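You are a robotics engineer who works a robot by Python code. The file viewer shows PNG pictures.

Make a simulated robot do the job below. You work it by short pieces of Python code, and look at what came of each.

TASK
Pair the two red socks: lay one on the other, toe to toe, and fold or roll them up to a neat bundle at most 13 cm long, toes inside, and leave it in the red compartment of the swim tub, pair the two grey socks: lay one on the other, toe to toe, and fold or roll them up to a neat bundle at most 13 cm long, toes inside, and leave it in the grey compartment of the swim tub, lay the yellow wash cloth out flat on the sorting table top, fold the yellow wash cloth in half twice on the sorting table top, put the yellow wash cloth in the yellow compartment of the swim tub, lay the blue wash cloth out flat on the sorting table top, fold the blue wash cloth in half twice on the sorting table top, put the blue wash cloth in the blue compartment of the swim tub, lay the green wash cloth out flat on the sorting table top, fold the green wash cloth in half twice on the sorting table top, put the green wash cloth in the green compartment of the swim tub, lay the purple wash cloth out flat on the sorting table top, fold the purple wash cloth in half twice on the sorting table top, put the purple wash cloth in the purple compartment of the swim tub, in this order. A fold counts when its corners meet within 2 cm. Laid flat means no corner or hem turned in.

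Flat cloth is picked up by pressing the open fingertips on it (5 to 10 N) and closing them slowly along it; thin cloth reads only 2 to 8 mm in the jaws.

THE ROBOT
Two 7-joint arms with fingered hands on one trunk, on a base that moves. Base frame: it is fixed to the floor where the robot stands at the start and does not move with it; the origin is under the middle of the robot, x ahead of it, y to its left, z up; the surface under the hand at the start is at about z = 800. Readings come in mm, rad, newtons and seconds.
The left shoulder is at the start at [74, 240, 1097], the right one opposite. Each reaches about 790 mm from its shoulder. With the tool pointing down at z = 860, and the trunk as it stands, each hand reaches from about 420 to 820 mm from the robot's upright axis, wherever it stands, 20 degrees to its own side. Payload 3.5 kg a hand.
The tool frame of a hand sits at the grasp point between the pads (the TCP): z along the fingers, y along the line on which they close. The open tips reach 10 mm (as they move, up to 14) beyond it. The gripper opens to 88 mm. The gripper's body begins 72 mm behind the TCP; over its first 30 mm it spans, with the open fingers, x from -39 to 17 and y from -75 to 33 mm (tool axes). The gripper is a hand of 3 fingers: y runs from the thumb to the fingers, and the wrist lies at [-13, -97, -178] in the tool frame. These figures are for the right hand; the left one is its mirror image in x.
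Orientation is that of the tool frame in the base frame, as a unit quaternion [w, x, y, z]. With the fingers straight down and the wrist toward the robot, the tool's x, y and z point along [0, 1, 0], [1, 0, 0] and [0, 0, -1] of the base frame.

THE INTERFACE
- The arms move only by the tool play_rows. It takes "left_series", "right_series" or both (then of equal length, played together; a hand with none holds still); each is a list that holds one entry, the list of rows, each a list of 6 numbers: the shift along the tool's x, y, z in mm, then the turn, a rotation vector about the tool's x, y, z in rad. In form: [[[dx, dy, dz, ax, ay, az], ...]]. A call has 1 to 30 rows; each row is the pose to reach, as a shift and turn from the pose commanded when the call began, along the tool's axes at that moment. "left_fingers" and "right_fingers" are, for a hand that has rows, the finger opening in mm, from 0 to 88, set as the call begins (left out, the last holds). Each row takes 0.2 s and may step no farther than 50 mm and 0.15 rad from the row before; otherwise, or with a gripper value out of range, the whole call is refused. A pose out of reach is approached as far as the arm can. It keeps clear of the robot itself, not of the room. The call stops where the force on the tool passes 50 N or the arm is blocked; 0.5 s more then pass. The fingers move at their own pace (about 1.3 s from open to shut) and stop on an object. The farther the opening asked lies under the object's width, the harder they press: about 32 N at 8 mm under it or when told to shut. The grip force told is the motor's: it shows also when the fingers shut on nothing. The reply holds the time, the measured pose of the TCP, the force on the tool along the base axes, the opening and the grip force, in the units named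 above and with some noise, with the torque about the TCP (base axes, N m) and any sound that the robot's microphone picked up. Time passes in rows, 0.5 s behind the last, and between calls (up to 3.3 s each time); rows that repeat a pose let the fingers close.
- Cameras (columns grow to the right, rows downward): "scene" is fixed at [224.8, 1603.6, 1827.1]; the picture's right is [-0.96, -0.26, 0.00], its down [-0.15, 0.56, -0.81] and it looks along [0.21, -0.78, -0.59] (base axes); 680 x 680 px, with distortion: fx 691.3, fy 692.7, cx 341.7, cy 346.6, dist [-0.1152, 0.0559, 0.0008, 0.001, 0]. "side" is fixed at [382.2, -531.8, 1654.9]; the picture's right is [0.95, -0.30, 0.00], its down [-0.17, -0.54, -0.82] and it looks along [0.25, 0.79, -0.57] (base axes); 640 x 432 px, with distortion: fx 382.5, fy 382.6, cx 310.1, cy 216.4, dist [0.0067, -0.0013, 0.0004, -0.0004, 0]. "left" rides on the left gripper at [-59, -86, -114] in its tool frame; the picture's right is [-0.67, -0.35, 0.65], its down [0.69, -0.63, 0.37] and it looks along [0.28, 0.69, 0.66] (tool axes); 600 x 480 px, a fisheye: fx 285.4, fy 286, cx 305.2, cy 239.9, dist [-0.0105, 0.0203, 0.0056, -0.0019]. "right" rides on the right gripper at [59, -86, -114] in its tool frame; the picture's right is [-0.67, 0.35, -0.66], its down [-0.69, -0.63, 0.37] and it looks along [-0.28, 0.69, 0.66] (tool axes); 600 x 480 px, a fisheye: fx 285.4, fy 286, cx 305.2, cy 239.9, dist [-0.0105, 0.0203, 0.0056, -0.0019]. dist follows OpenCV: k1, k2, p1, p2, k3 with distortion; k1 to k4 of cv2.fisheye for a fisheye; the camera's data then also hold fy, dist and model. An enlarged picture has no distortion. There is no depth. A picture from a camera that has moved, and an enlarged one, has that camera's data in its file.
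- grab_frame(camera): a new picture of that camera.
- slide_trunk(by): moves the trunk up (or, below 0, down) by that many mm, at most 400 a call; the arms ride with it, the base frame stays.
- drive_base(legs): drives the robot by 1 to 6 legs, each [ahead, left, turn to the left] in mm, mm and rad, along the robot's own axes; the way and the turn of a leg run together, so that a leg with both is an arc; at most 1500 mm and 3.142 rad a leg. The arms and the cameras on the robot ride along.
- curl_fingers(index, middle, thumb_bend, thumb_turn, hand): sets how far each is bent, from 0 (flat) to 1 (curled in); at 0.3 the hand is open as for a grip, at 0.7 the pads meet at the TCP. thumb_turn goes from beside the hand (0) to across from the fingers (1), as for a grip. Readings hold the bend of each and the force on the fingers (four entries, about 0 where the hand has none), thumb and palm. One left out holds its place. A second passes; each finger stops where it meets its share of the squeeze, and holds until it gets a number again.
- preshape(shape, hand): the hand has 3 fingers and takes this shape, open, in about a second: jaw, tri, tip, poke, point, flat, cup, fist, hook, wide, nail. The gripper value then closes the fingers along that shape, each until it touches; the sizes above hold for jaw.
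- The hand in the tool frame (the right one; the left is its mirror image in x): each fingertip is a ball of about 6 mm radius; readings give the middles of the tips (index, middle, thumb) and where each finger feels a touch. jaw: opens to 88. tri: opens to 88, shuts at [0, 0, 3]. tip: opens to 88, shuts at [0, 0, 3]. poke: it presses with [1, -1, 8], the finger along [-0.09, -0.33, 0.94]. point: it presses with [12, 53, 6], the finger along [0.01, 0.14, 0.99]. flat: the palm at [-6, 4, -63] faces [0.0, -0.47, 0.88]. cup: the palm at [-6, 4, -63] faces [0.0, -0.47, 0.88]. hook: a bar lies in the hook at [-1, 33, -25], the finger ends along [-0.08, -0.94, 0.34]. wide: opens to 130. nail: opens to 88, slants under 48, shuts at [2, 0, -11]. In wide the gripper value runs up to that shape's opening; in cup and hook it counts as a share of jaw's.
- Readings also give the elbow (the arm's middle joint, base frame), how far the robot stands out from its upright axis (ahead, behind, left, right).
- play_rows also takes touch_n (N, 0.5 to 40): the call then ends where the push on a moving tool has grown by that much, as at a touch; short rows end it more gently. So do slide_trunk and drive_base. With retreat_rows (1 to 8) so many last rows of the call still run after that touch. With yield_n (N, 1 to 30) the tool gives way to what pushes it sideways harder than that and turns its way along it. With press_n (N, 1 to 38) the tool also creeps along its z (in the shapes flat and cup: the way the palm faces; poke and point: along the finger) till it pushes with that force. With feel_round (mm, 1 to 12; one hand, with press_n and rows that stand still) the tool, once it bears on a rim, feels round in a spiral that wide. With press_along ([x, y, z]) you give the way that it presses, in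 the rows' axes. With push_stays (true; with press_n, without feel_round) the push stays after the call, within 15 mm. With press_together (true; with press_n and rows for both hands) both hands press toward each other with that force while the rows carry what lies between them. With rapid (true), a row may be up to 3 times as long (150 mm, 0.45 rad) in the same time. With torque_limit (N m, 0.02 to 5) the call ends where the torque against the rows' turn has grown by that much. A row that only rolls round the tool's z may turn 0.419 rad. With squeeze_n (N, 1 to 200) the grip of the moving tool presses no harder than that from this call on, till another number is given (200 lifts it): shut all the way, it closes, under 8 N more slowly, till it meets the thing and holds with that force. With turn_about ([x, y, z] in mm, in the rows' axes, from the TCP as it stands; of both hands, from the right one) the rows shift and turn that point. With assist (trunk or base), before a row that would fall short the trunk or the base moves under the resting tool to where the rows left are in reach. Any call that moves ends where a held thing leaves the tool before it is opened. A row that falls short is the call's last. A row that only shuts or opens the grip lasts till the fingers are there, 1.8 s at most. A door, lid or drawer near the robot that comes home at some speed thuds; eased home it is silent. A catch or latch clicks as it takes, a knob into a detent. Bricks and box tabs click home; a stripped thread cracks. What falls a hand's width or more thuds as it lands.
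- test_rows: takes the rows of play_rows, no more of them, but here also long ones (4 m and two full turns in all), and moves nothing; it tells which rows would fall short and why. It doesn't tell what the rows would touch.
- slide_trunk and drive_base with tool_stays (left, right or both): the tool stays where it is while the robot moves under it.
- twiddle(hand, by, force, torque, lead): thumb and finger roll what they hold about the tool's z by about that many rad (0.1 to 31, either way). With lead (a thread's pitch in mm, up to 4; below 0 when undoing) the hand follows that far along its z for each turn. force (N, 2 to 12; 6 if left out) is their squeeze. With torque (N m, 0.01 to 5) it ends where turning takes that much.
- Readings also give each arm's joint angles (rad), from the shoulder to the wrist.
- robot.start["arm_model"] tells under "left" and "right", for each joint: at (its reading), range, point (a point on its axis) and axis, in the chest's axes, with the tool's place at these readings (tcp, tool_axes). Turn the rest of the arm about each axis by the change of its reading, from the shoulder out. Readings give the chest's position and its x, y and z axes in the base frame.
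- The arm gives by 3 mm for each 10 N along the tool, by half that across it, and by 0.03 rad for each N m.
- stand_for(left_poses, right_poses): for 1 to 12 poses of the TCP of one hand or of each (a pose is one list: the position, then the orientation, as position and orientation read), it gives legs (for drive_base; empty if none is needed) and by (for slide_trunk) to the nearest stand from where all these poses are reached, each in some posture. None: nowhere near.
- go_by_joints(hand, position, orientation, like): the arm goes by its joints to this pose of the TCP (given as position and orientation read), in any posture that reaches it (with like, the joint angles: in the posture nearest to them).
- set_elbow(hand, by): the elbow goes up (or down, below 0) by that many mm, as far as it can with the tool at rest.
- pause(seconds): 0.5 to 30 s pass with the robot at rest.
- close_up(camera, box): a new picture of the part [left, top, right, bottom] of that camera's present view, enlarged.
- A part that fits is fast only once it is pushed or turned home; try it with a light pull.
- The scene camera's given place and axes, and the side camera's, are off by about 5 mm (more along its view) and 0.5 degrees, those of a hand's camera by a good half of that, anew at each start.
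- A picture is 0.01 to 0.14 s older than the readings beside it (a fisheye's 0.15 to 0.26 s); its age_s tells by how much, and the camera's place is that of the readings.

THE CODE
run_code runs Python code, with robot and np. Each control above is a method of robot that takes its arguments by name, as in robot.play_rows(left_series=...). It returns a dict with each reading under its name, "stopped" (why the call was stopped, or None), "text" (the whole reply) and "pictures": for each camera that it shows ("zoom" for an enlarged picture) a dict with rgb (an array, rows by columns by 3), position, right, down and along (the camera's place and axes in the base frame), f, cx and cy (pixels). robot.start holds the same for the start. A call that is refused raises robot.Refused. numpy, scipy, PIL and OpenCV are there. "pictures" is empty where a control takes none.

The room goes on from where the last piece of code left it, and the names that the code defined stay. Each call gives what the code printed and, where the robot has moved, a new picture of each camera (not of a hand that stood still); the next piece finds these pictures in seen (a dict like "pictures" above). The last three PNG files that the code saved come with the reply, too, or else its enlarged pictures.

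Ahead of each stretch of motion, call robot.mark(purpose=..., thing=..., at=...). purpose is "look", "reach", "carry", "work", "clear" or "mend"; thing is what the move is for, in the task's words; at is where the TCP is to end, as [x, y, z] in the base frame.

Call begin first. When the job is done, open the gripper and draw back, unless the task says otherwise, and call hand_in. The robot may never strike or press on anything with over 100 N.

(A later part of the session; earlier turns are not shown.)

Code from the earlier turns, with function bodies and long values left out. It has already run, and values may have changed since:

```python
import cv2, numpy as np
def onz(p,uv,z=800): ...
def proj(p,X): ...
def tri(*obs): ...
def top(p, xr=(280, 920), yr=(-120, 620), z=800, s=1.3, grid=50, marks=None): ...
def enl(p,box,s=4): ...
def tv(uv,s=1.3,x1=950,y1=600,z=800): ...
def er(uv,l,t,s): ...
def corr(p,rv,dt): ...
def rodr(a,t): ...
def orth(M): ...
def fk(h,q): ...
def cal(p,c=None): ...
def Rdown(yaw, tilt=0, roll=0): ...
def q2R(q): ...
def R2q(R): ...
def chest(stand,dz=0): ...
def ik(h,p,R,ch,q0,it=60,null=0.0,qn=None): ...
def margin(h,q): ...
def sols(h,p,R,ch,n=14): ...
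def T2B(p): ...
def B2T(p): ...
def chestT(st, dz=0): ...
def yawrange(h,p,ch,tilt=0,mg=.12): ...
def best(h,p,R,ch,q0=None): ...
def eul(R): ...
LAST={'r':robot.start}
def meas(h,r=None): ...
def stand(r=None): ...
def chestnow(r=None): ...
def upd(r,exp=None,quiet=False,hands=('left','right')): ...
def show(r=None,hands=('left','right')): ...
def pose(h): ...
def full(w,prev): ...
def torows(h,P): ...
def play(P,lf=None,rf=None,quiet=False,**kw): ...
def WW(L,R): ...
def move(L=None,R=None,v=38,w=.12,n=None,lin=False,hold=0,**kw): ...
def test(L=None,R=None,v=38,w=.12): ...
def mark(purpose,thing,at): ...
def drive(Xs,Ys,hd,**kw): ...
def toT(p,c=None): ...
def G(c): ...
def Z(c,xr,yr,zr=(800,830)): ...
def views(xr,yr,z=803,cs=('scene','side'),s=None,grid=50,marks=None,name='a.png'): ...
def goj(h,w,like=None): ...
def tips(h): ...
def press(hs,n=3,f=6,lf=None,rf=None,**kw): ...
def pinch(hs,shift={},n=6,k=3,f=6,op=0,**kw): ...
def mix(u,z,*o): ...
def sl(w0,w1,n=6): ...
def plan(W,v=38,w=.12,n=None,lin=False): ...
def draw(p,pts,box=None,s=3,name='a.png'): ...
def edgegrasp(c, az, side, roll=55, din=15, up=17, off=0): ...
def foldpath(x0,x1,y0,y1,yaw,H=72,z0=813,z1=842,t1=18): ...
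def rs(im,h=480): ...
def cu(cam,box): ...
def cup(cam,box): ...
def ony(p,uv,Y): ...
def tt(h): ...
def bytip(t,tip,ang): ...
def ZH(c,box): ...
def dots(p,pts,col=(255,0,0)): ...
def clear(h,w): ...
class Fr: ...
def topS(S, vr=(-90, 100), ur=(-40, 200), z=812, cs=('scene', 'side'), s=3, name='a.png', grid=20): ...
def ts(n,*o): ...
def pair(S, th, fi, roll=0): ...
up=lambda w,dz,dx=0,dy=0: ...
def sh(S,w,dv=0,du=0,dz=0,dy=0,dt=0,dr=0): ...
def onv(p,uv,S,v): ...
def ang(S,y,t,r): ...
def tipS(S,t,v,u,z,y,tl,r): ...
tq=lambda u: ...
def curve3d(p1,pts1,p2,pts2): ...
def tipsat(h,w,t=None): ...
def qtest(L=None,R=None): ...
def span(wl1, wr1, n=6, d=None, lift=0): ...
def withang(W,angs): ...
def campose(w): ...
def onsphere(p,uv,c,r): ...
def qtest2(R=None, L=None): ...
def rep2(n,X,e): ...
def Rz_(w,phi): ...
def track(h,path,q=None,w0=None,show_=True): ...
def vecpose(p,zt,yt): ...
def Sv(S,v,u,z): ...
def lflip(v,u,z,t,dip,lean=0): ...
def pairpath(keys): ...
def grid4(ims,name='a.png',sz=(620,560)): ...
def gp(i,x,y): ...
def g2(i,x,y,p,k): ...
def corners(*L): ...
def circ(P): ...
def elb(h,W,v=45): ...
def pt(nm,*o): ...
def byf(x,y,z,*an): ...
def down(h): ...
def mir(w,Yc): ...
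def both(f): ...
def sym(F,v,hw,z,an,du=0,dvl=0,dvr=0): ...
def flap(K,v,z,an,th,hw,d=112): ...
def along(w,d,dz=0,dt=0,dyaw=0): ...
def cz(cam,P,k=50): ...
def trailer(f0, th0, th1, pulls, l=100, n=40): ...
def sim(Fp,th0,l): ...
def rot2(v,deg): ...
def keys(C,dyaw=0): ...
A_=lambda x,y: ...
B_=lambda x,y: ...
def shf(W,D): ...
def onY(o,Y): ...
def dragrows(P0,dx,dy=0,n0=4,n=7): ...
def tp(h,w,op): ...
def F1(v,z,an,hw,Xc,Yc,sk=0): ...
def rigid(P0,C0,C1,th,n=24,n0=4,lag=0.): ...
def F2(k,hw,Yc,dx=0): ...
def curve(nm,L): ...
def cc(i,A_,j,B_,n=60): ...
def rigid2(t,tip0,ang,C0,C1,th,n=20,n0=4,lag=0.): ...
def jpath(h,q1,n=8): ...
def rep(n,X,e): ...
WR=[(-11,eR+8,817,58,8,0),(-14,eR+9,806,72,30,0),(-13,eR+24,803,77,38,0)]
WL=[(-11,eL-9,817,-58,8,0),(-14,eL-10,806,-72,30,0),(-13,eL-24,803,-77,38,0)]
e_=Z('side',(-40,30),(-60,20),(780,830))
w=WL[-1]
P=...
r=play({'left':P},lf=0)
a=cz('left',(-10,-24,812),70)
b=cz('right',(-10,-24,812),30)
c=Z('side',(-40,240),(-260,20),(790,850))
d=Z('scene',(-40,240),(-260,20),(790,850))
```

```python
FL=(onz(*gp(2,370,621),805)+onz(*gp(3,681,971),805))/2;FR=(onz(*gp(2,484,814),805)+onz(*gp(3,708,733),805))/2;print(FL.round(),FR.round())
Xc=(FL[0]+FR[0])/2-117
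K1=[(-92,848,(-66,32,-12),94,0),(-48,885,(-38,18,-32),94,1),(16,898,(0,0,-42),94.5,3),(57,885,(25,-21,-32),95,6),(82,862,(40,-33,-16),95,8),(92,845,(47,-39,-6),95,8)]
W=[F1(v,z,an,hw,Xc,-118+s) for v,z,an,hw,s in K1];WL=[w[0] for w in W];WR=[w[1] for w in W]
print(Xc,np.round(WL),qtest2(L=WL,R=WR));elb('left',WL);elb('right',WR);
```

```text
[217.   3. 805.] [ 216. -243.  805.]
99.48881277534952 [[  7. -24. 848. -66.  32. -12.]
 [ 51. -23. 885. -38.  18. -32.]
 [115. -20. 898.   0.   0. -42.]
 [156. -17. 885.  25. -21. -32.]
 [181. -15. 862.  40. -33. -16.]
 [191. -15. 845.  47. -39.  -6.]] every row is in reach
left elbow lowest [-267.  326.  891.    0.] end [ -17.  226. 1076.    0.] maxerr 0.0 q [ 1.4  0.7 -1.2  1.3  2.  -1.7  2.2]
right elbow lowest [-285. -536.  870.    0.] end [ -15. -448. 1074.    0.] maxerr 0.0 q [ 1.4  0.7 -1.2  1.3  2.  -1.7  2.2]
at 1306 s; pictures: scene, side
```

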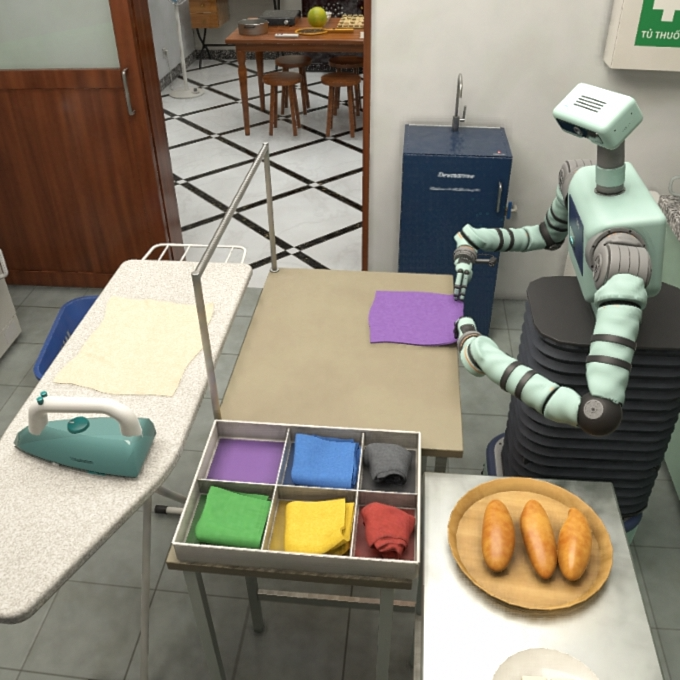

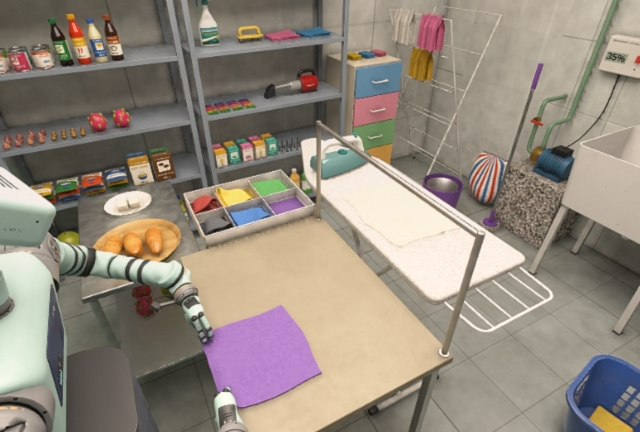

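```python
mark('work','purple wash cloth',WL[-1])
r=move(L=WL,R=WR,v=22,w=.12)
a=G('left');b=G('right');c=Z('side',(70,240),(-260,20),(800,860));d=Z('scene',(70,240),(-260,20),(800,860))
grid4([a,b,c,d]);KS=[min(620/p['rgb'].shape[1],560/p['rgb'].shape[0]) for p in (a,b,c,d)]
```

```text
t 1310.9 stopped: None
  L [190.8 -16.5 845.7] [ 47.  -39.   -5.9] F [-0.1  0.2 -0.3] open 0.0 grip 31.7 q [ 1.2  0.6 -0.9  1.3  1.8 -1.9  2.3]
  R [ 192.9 -206.7  843.5] [-46.9 -38.7   5.8] F [-0.1 -0.4  0.2] open 0.3 grip 32.1 q [ 1.2  0.5 -0.6  1.3  1.7 -2.2  2.4]
  > left joints allow a turn about the tool's z of: [2.443, -0.873] | right joints allow a turn about the tool's z of: [0.873, -2.443]
k 1.033 (480, 600, 3)
k 1.033 (480, 600, 3)
k 0.969 (435, 640, 3)
k 0.824 (680, 680, 3)
at 1311 s; pictures: scene, right, left, side, a.png
```

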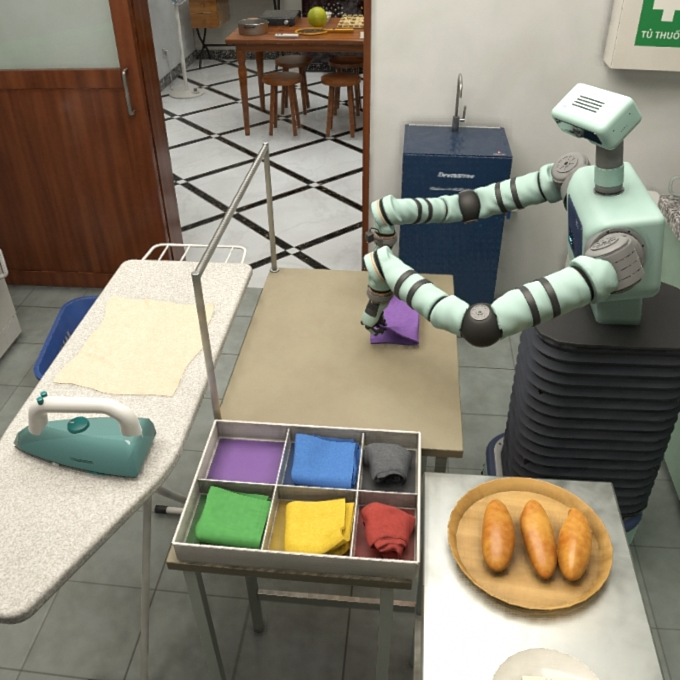

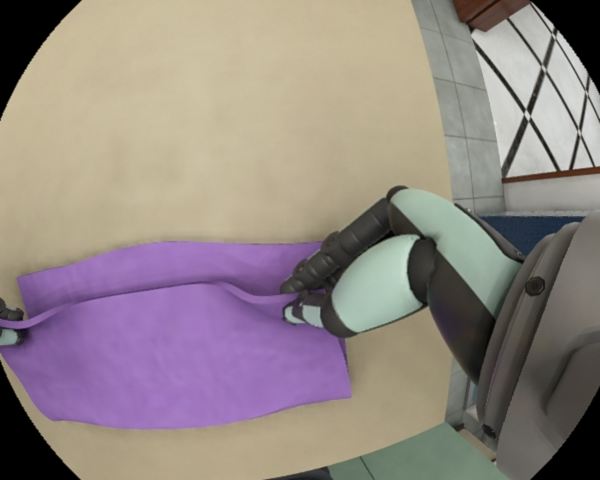

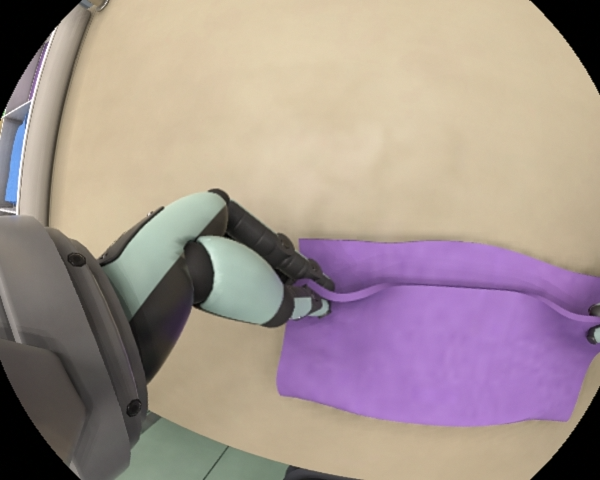

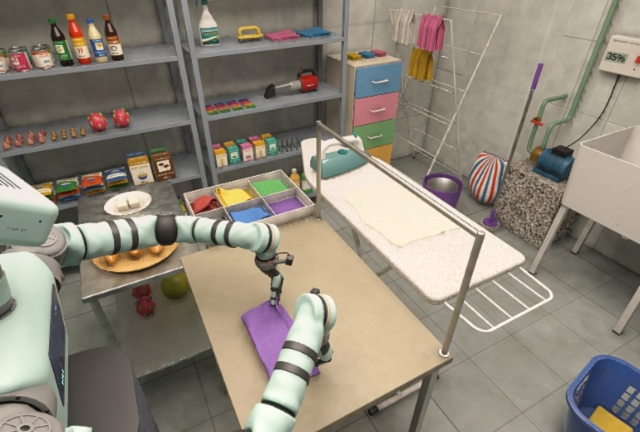

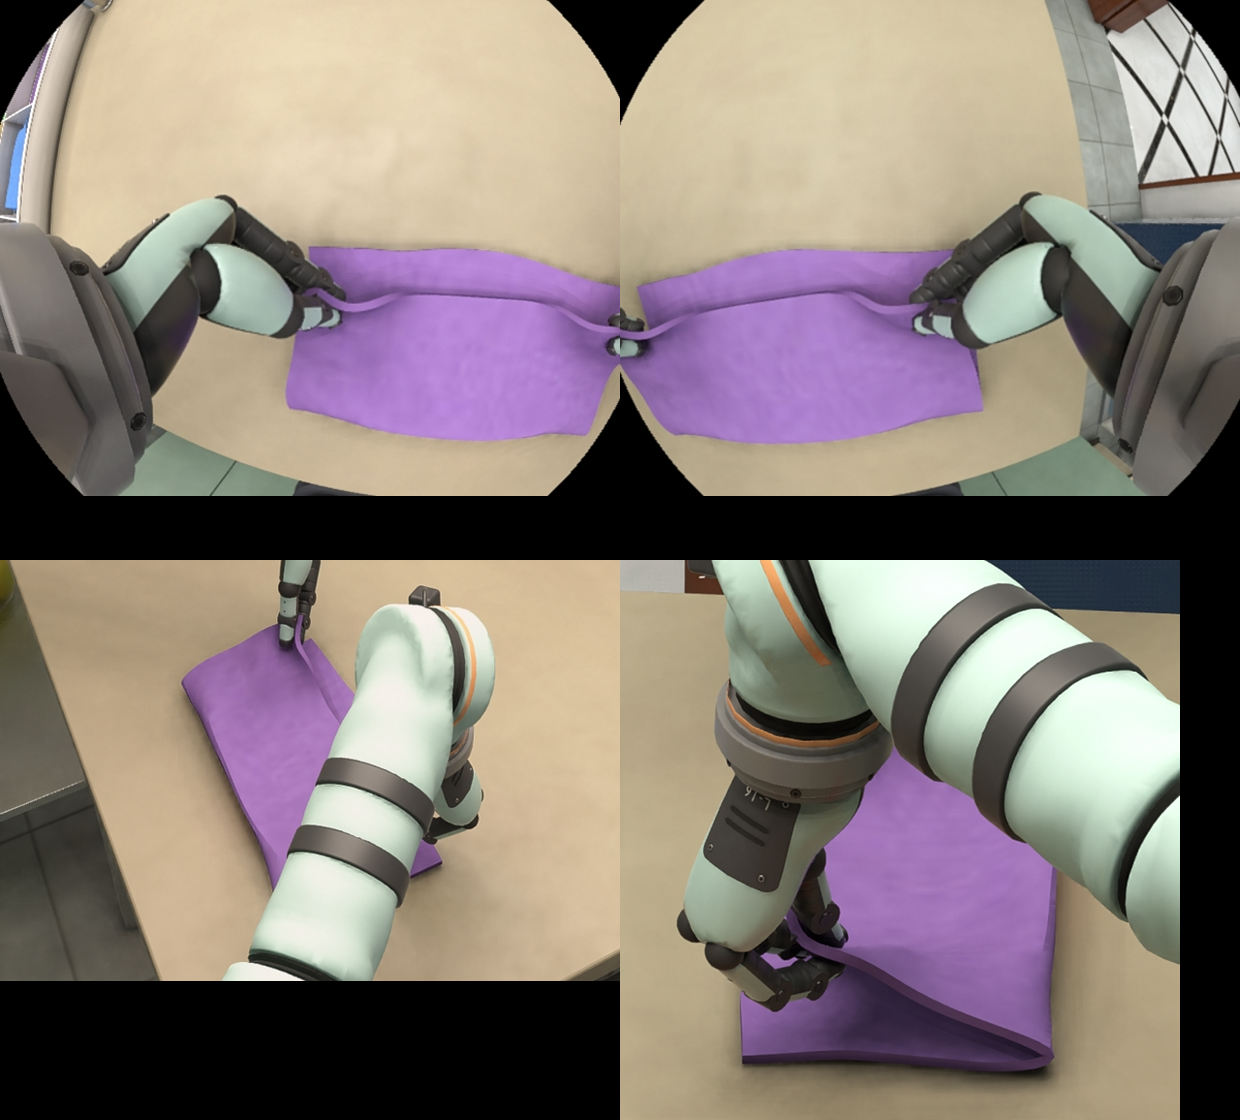

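```python
CL=pt('creaseL',gp(0,288,403),gp(3,1053,1055),gp(2,183,683));print('creaseR',onz(*gp(1,982,409),810).round(),onz(*gp(0,586,435),810).round())
print('FL',onz(*gp(0,309,247),805).round(),onz(*gp(3,742,1056),805).round(),onz(*gp(2,311,638),805).round());print('FR',onz(*gp(2,441,862),805).round())
print('mid crease',onz(*gp(0,470,440),812).round(),onz(*gp(1,780,443),812).round(),'far mid',onz(*gp(0,460,249),805).round())
a=cz('left',(195,-10,840),45);b=cz('right',(195,-215,840),45);c=cz('right',(195,-10,850),30);d=Z('scene',(170,230),(-30,20),(830,870))
grid4([a,b,c,d]);KS=[min(620/p['rgb'].shape[1],560/p['rgb'].shape[0]) for p in (a,b,c,d)]
```

```text
creaseL [ 97.   7. 811.] [2.8, 2.3, 1.9]
creaseR [  89. -246.  810.] [  89. -246.  810.]
FL [215.   7. 805.] [216.   8. 805.] [216.   4. 805.]
FR [ 213. -243.  805.]
mid crease [  89. -132.  812.] [ 87. -90. 812.] far mid [226. -91. 805.]
k 0.933 (600, 600, 3)
k 0.933 (600, 600, 3)
k 0.933 (600, 600, 3)
k 0.824 (680, 680, 3)
at 1311 s; pictures: a.png
```

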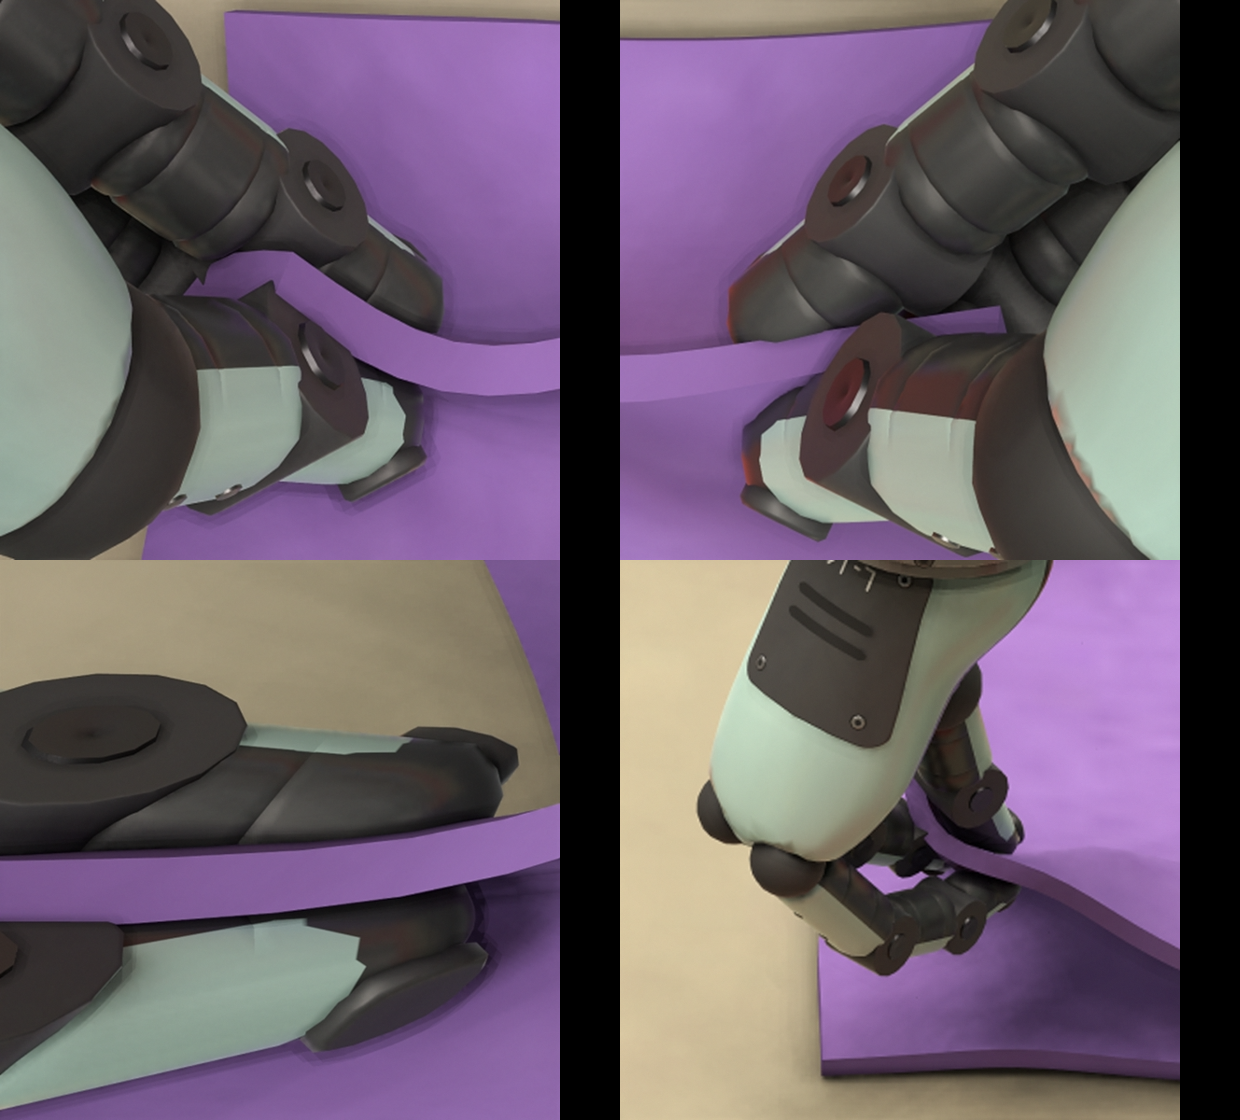

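```python
el=(199,-14,828,50,-42,0);er=(200,-208,828,-50,-42,0)
mark('work','purple wash cloth',el)
r=move(L=[el],R=[er],n=6,hold=1)
a=G('left');b=G('right');c=Z('side',(70,240),(-260,20),(800,860));d=Z('scene',(70,240),(-260,20),(800,860))
grid4([a,b,c,d]);KS=[min(620/p['rgb'].shape[1],560/p['rgb'].shape[0]) for p in (a,b,c,d)];print(tips('left'),tips('right'))
```

```text
t 1312.5 stopped: None
  L [198.4 -14.1 827.8] [ 49.9 -42.    0.1] F [1.1 0.1 0.5] open 0.0 grip 32.1 q [ 1.3  0.6 -0.9  1.1  1.9 -2.   2.2]
  R [ 200.2 -207.2  829.1] [-49.9 -42.    0.1] F [-0.7  0.4 -0.6] open 0.3 grip 31.8 q [ 1.2  0.4 -0.6  1.1  1.8 -2.2  2.3]
  > left joints allow a turn about the tool's z of: [2.094, -0.524] | right joints allow a turn about the tool's z of: [0.524, -2.094]
k 1.033 (480, 600, 3)
k 1.033 (480, 600, 3)
k 0.969 (435, 640, 3)
k 0.824 (680, 680, 3)
[[201.1 -19.4 824.9]
 [190.7  -9.6 824.1]
 [192.8 -17.4 829.8]] [[ 202.6 -201.9  829.3]
 [ 190.9 -211.7  825.2]
 [ 191.  -203.3  832.8]]
at 1313 s; pictures: scene, right, left, side, a.png
```

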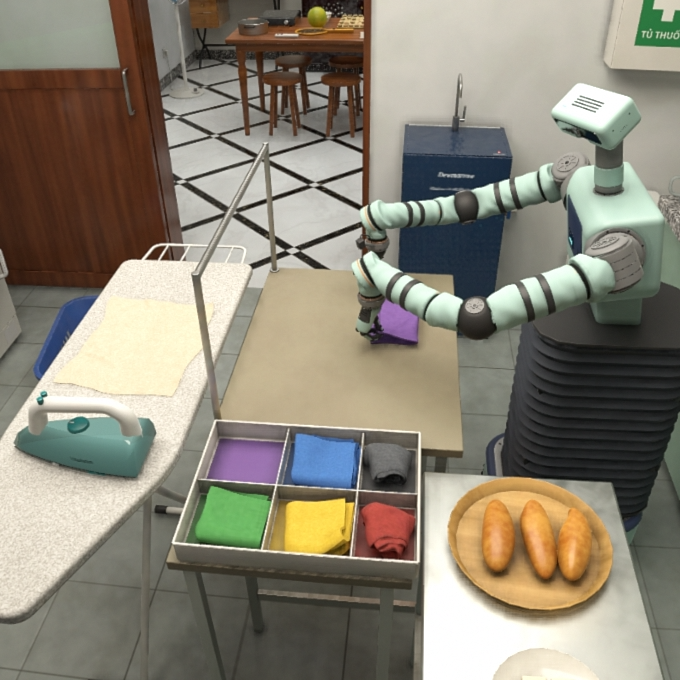

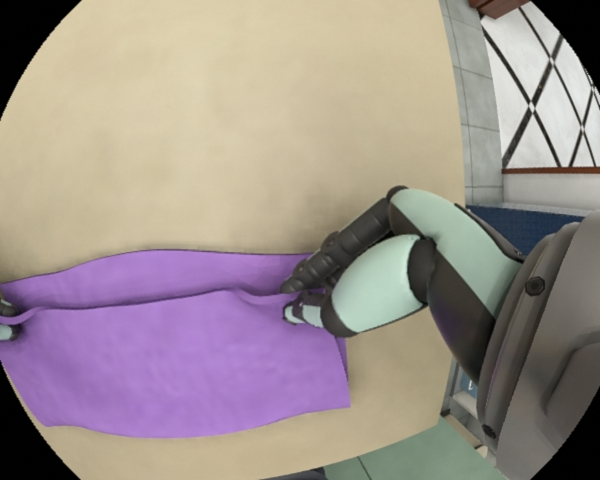

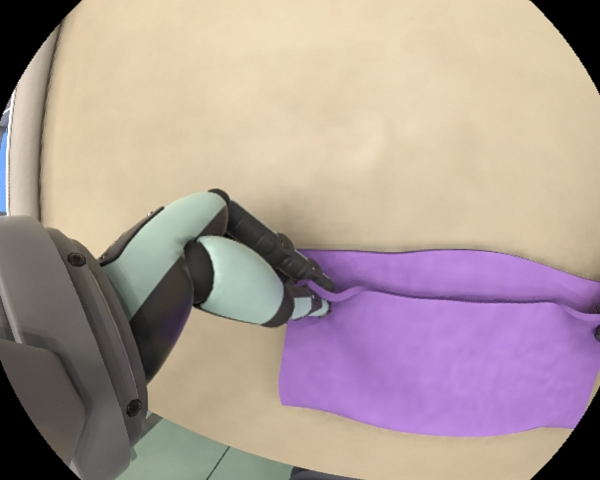

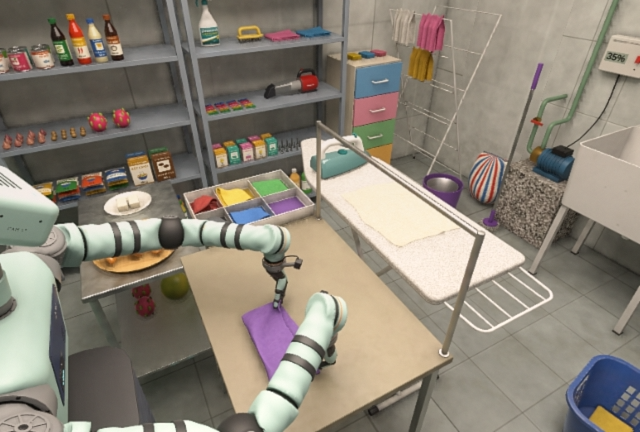

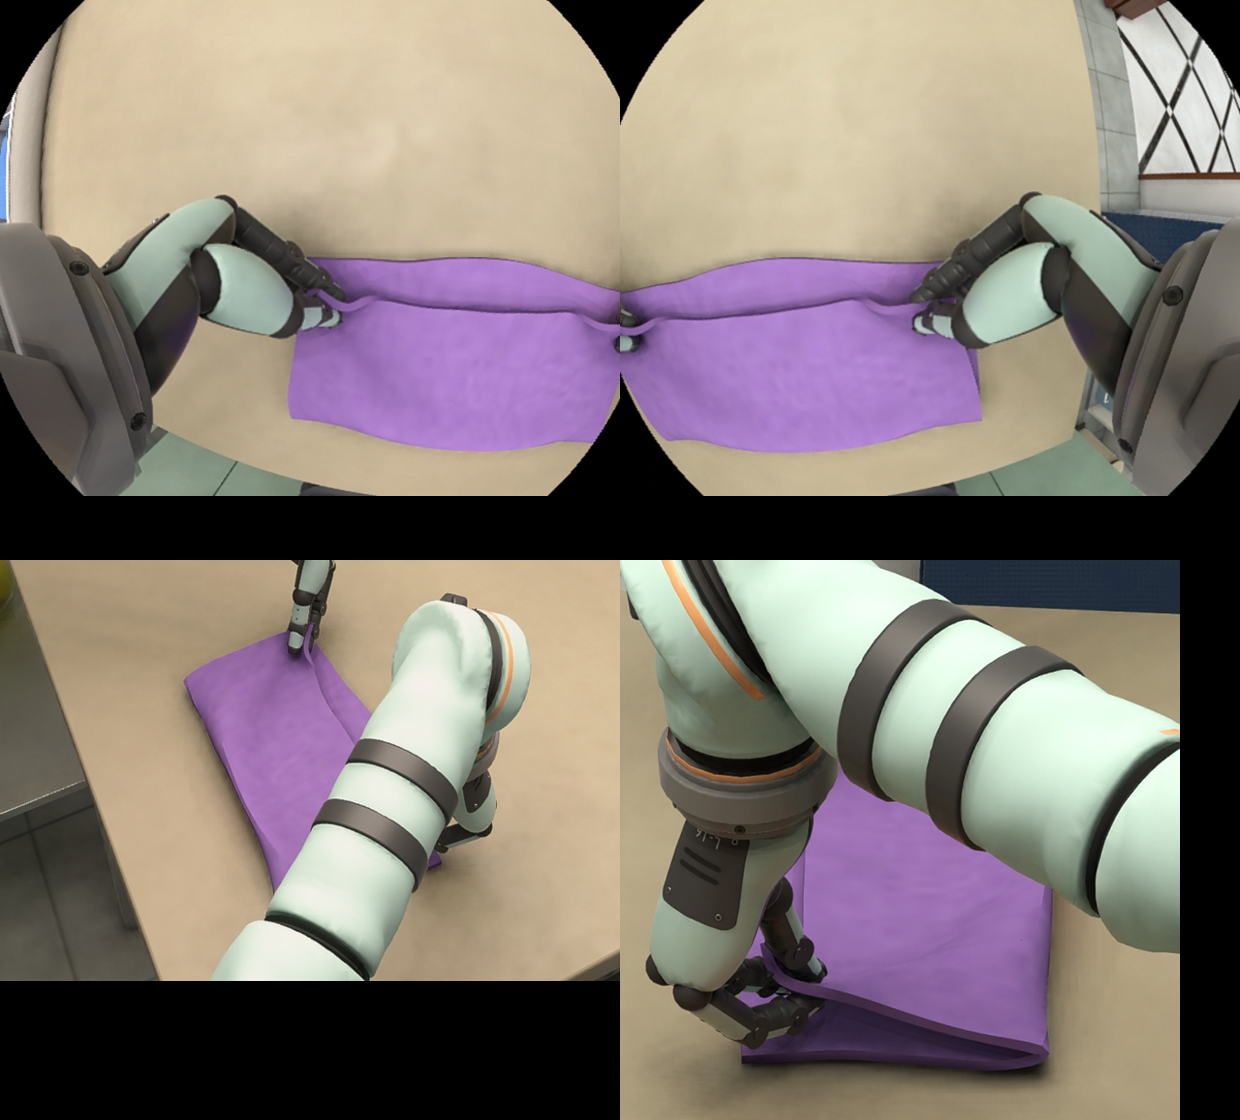

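```python
CL=pt('creaseL',gp(0,290,413),gp(3,1048,1052),gp(2,185,683));print('creaseR',onz(*gp(1,982,419),810).round())
print('FL',onz(*gp(3,742,1056),805).round());print('FR',onz(*gp(2,440,862),805).round())
print('mid crease',onz(*gp(0,470,451),815).round(),onz(*gp(1,790,452),815).round(),'far mid',onz(*gp(0,460,258),805).round(),'top hem mid',onz(*gp(0,490,312),812).round())
a=cz('left',(110,-30,810),70);b=cz('right',(110,-215,810),70);c=Z('side',(70,130),(-260,20),(800,830));d=Z('scene',(80,230),(-30,20),(800,850))
grid4([a,b,c,d]);KS=[min(620/p['rgb'].shape[1],560/p['rgb'].shape[0]) for p in (a,b,c,d)]
```

```text
creaseL [ 99.   6. 811.] [3.4, 2.9, 1.8]
creaseR [  89. -247.  810.]
FL [216.   8. 805.]
FR [ 212. -242.  805.]
mid crease [  92. -127.  815.] [  90. -102.  815.] far mid [227. -85. 805.] top hem mid [ 199. -108.  812.]
k 0.933 (600, 600, 3)
k 0.933 (600, 600, 3)
k 0.969 (435, 640, 3)
k 0.824 (680, 680, 3)
at 1313 s; pictures: a.png
```

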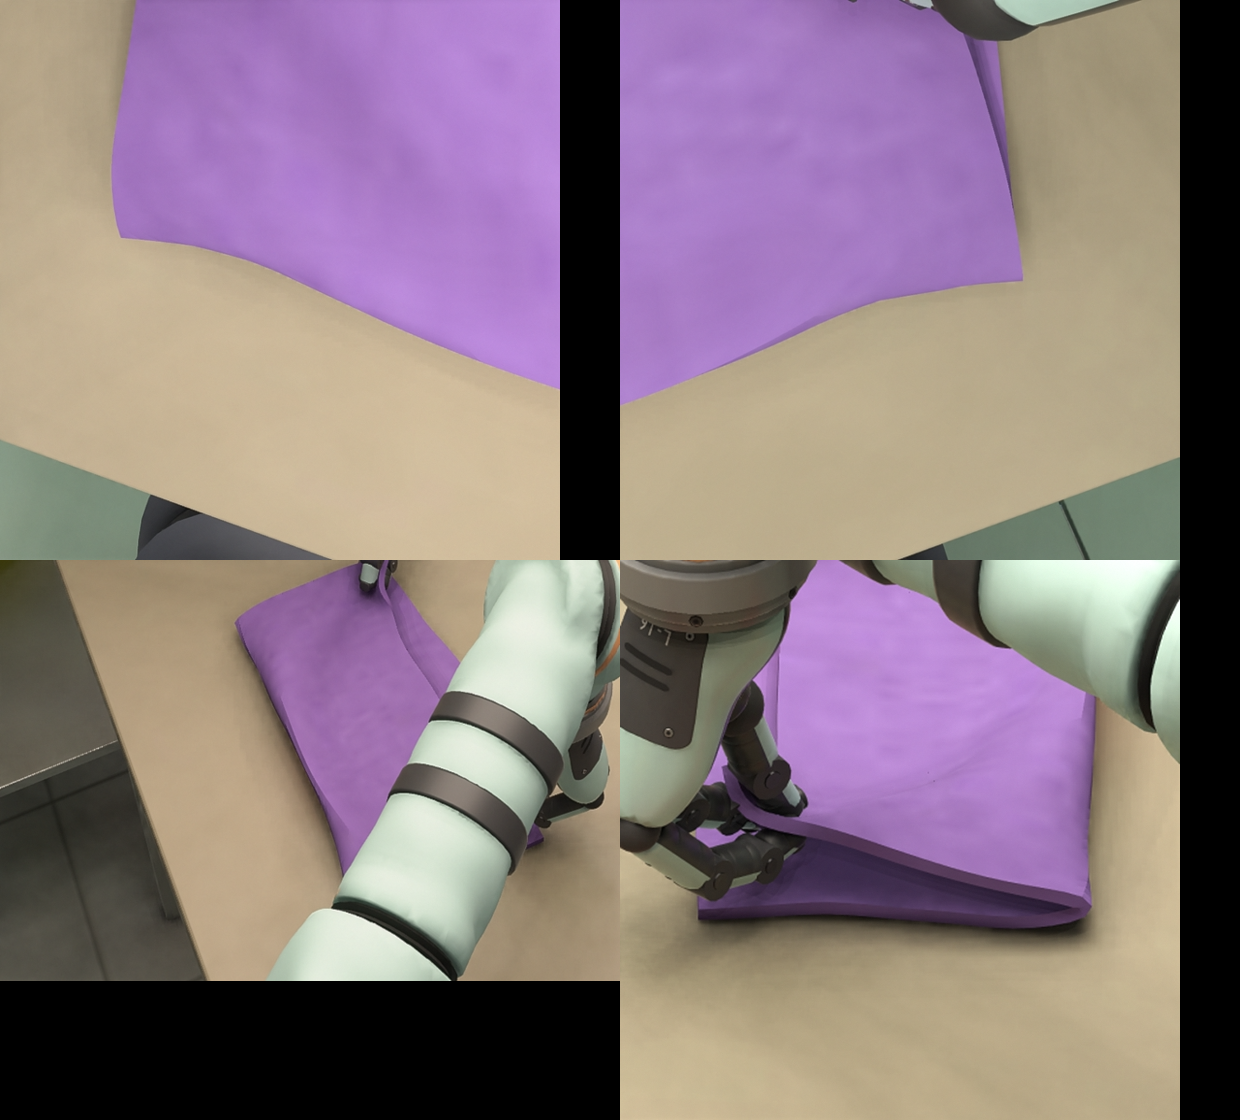

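```python
WL=[up(el,0,12,14),up(el,3,30,36),up(el,24,38,48)];WR=[up(er,0,12,-14),up(er,3,30,-38),up(er,24,38,-52)]
mark('clear','purple wash cloth',WL[-1])
r=move(L=[el],R=[er],lf=22,rf=22,n=2,hold=1,quiet=True)
r=move(L=WL,R=WR,v=14,hold=1)
a=G('left');b=G('right');c=Z('side',(70,240),(-260,20),(800,830));d=Z('scene',(70,240),(-260,20),(800,830))
grid4([a,b,c,d]);KS=[min(620/p['rgb'].shape[1],560/p['rgb'].shape[0]) for p in (a,b,c,d)]
```

```text
t 1316.9 stopped: None
  L [236.8  33.4 850. ] [ 49.9 -42.    0.1] F [ 0.2 -0.1  0. ] open 23.1 grip 0.0 q [ 1.4  0.6 -0.8  0.9  1.9 -2.   2. ]
  R [ 239.4 -257.7  854.6] [-49.9 -41.9  -0.1] F [-0.3 -0.2 -0.6] open 22.5 grip 0.1 q [ 1.3  0.5 -0.6  0.9  1.7 -2.2  2.1]
  > left joints allow a turn about the tool's z of: [1.745, -0.349] | right joints allow a turn about the tool's z of: [0.349, -1.745]
k 1.033 (480, 600, 3)
k 1.033 (480, 600, 3)
k 0.969 (435, 640, 3)
k 0.824 (680, 680, 3)
at 1317 s; pictures: scene, right, left, side, a.png
```

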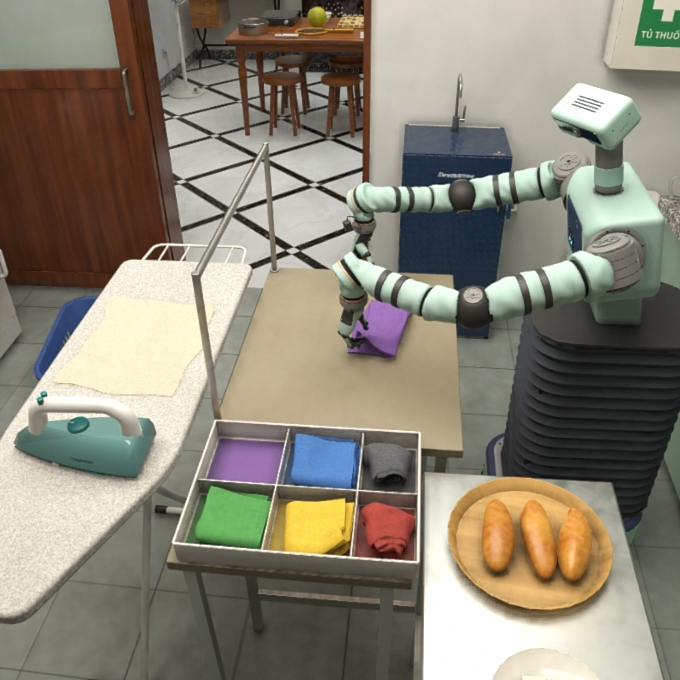

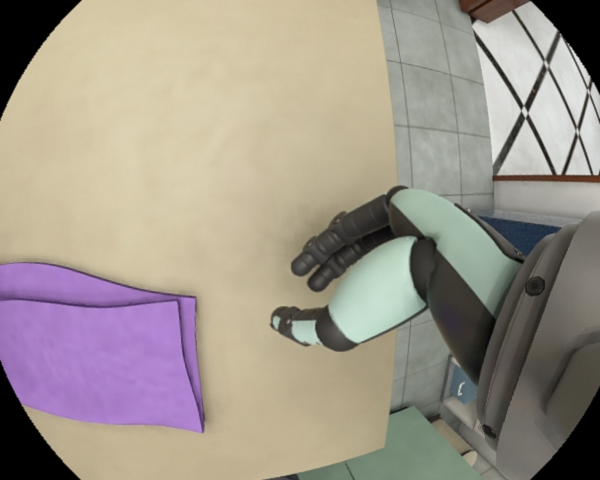

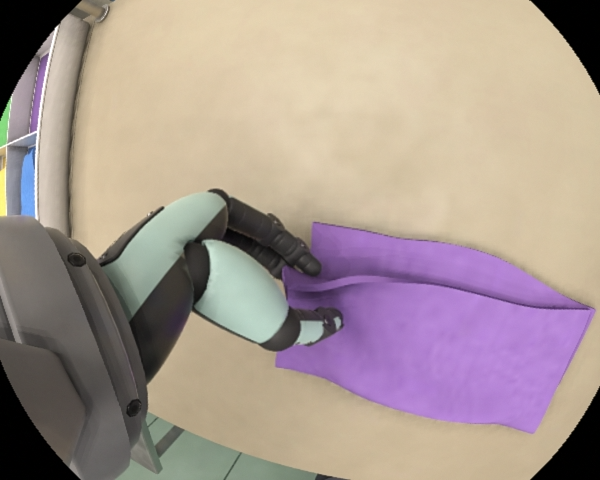

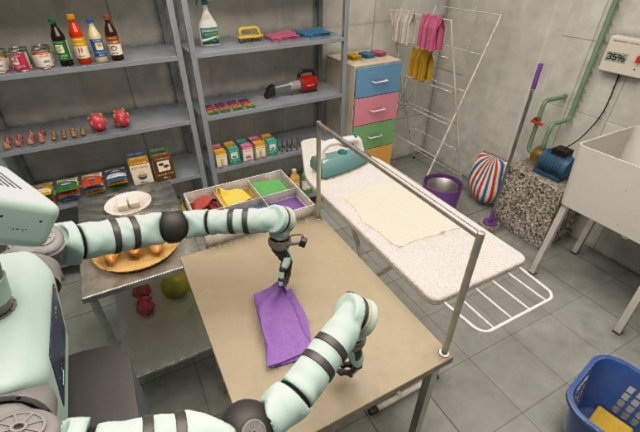

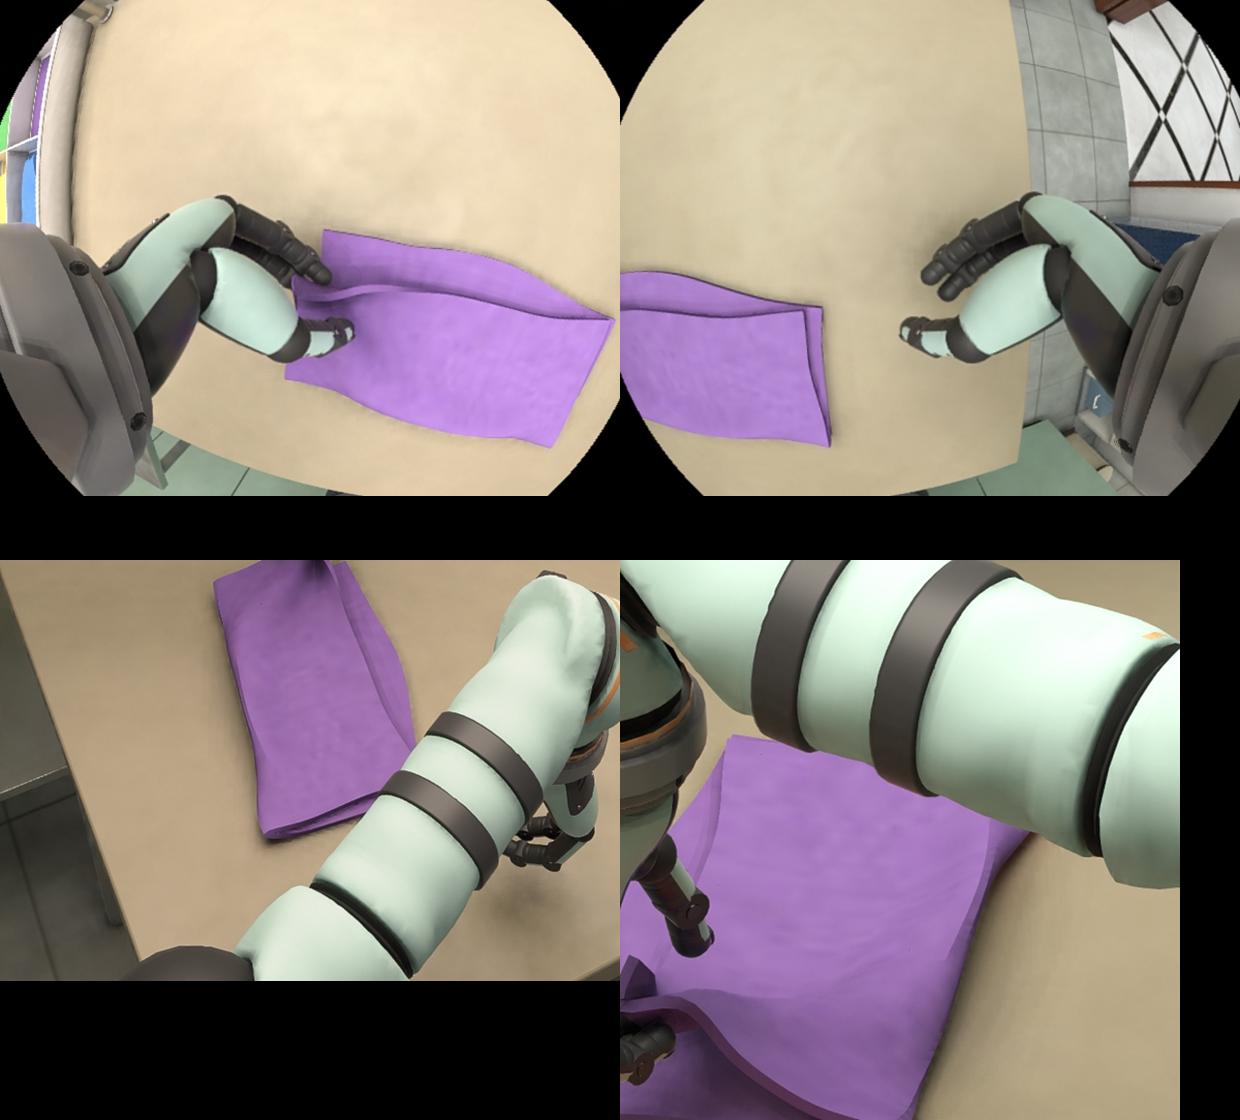

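```python
a=cz('left',(235,35,848),50);b=Z('scene',(200,280),(10,70),(810,880));c=Z('side',(200,280),(10,70),(810,880));d=cz('right',(238,38,848),30)
grid4([a,b,c,d]);KS=[min(620/p['rgb'].shape[1],560/p['rgb'].shape[0]) for p in (a,b,c,d)];print(tips('left'));print(LAST['r']['text'][:1500])
```

```text
Traceback (most recent call last):
  File "code568", line 1, in <module>
    a=cz('left',(235,35,848),50);b=Z('scene',(200,280),(10,70),(810,880));c=Z('side',(200,280),(10,70),(810,880));d=cz('right',(238,38,848),30)
                                                                                                                    ~~^^^^^^^^^^^^^^^^^^^^^^^^^
  File "code386", line 7, in cz
    p=G(cam);u=proj(p,P);return ZH(cam,[int(max(0,u[0]-k)),int(max(0,u[1]-k)),int(min(600,u[0]+k)),int(min(480,u[1]+k))])
                                ~~^^^^^^^^^^^^^^^^^^^^^^^^^^^^^^^^^^^^^^^^^^^^^^^^^^^^^^^^^^^^^^^^^^^^^^^^^^^^^^^^^^^^^^^
  File "code99", line 1, in ZH
    def ZH(c,box): return toT(robot.close_up(camera=c,box=box)['pictures']['zoom'],c)
                              ~~~~~~~~~~~~~~^^^^^^^^^^^^^^^^^^
Refused: -42 is not a number from 0 to 600
at 1317 s; pictures: 2738_zoom.png, 2739_zoom.png, 2740_zoom.png
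```

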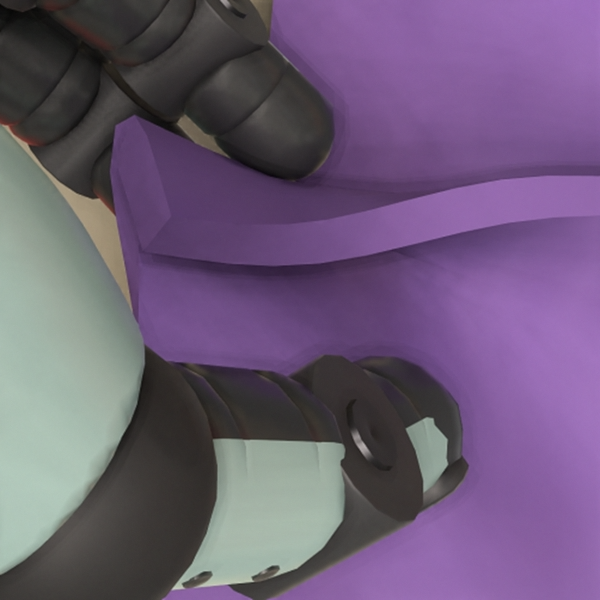

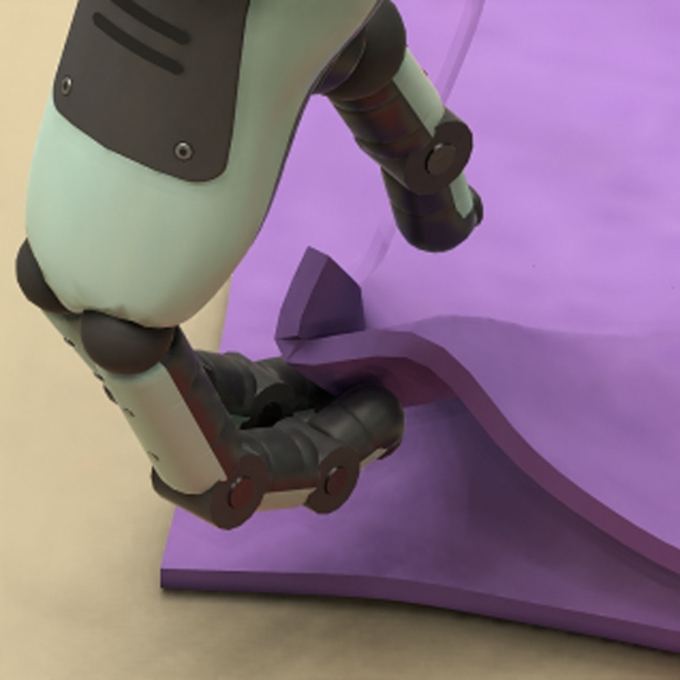

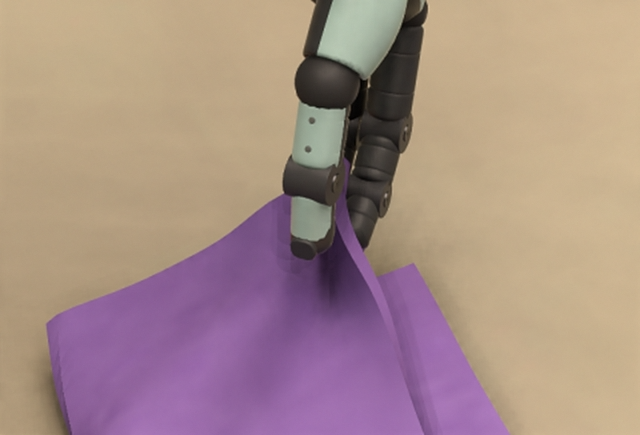

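```python
print('FL',onz(b,(161,570),805).round(),onz(c,(413,264),805).round());print('creaseL',onz(c,(47,325),811).round())
print('top corner',tri((a,(135,117)),(b,(280,341))),tri((a,(160,235)),(b,(318,250))));print(tips('left'))
g=G('right');print('R top',onz(g,(178,301),811).round(),'R bottom',onz(g,(196,297),805).round(),'crease',onz(g,(203,432),810).round())
```

```text
FL [270.  51. 805.] [270.  46. 805.]
creaseL [157.  70. 811.]
top corner (array([251. ,  51.1, 853.1]), [0.1, 0.1]) (array([245.2,  44. , 866.8]), [0.3, 0.3])
[[246.9  38.6 835. ]
 [236.4  47.9 837.1]
 [227.   22.2 860.6]]
R top [ 226. -185.  811.] R bottom [ 226. -197.  805.] crease [ 101. -175.  810.]
at 1317 s; pictures: none, as the robot has not moved
```

```python
p=tuple(pose('left'))
WL=[up(p,-7,20,3),up(p,-10,42,14),up(p,-9,60,30)]
mark('mend','purple wash cloth',WL[-1])
r=move(L=WL,v=11,hold=1)
a=G('left');b=G('right');c=Z('side',(90,290),(-210,80),(800,830));d=Z('scene',(90,290),(-210,80),(800,830))
grid4([a,b,c,d]);KS=[min(620/p['rgb'].shape[1],560/p['rgb'].shape[0]) for p in (a,b,c,d)]
```

```text
t 1318.5 stopped: None
  L [272.6  43.1 842.7] [ 50.  -41.9   0.2] F [-0.6  0.2  0. ] open 22.6 grip 0.1 q [ 1.5  0.4 -0.8  0.3  1.8 -1.9  1.6]
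  > left hand out of reach, approached as far as the arm can: row 5 (row 5: the arm is stretched; short by 12.0 mm and 0.0 rad) | left joints allow a turn about the tool's z of: [1.396, 0.0]
k 1.033 (480, 600, 3)
k 1.033 (480, 600, 3)
k 0.969 (435, 640, 3)
k 0.824 (680, 680, 3)
at 1319 s; pictures: scene, left, side, a.png
```

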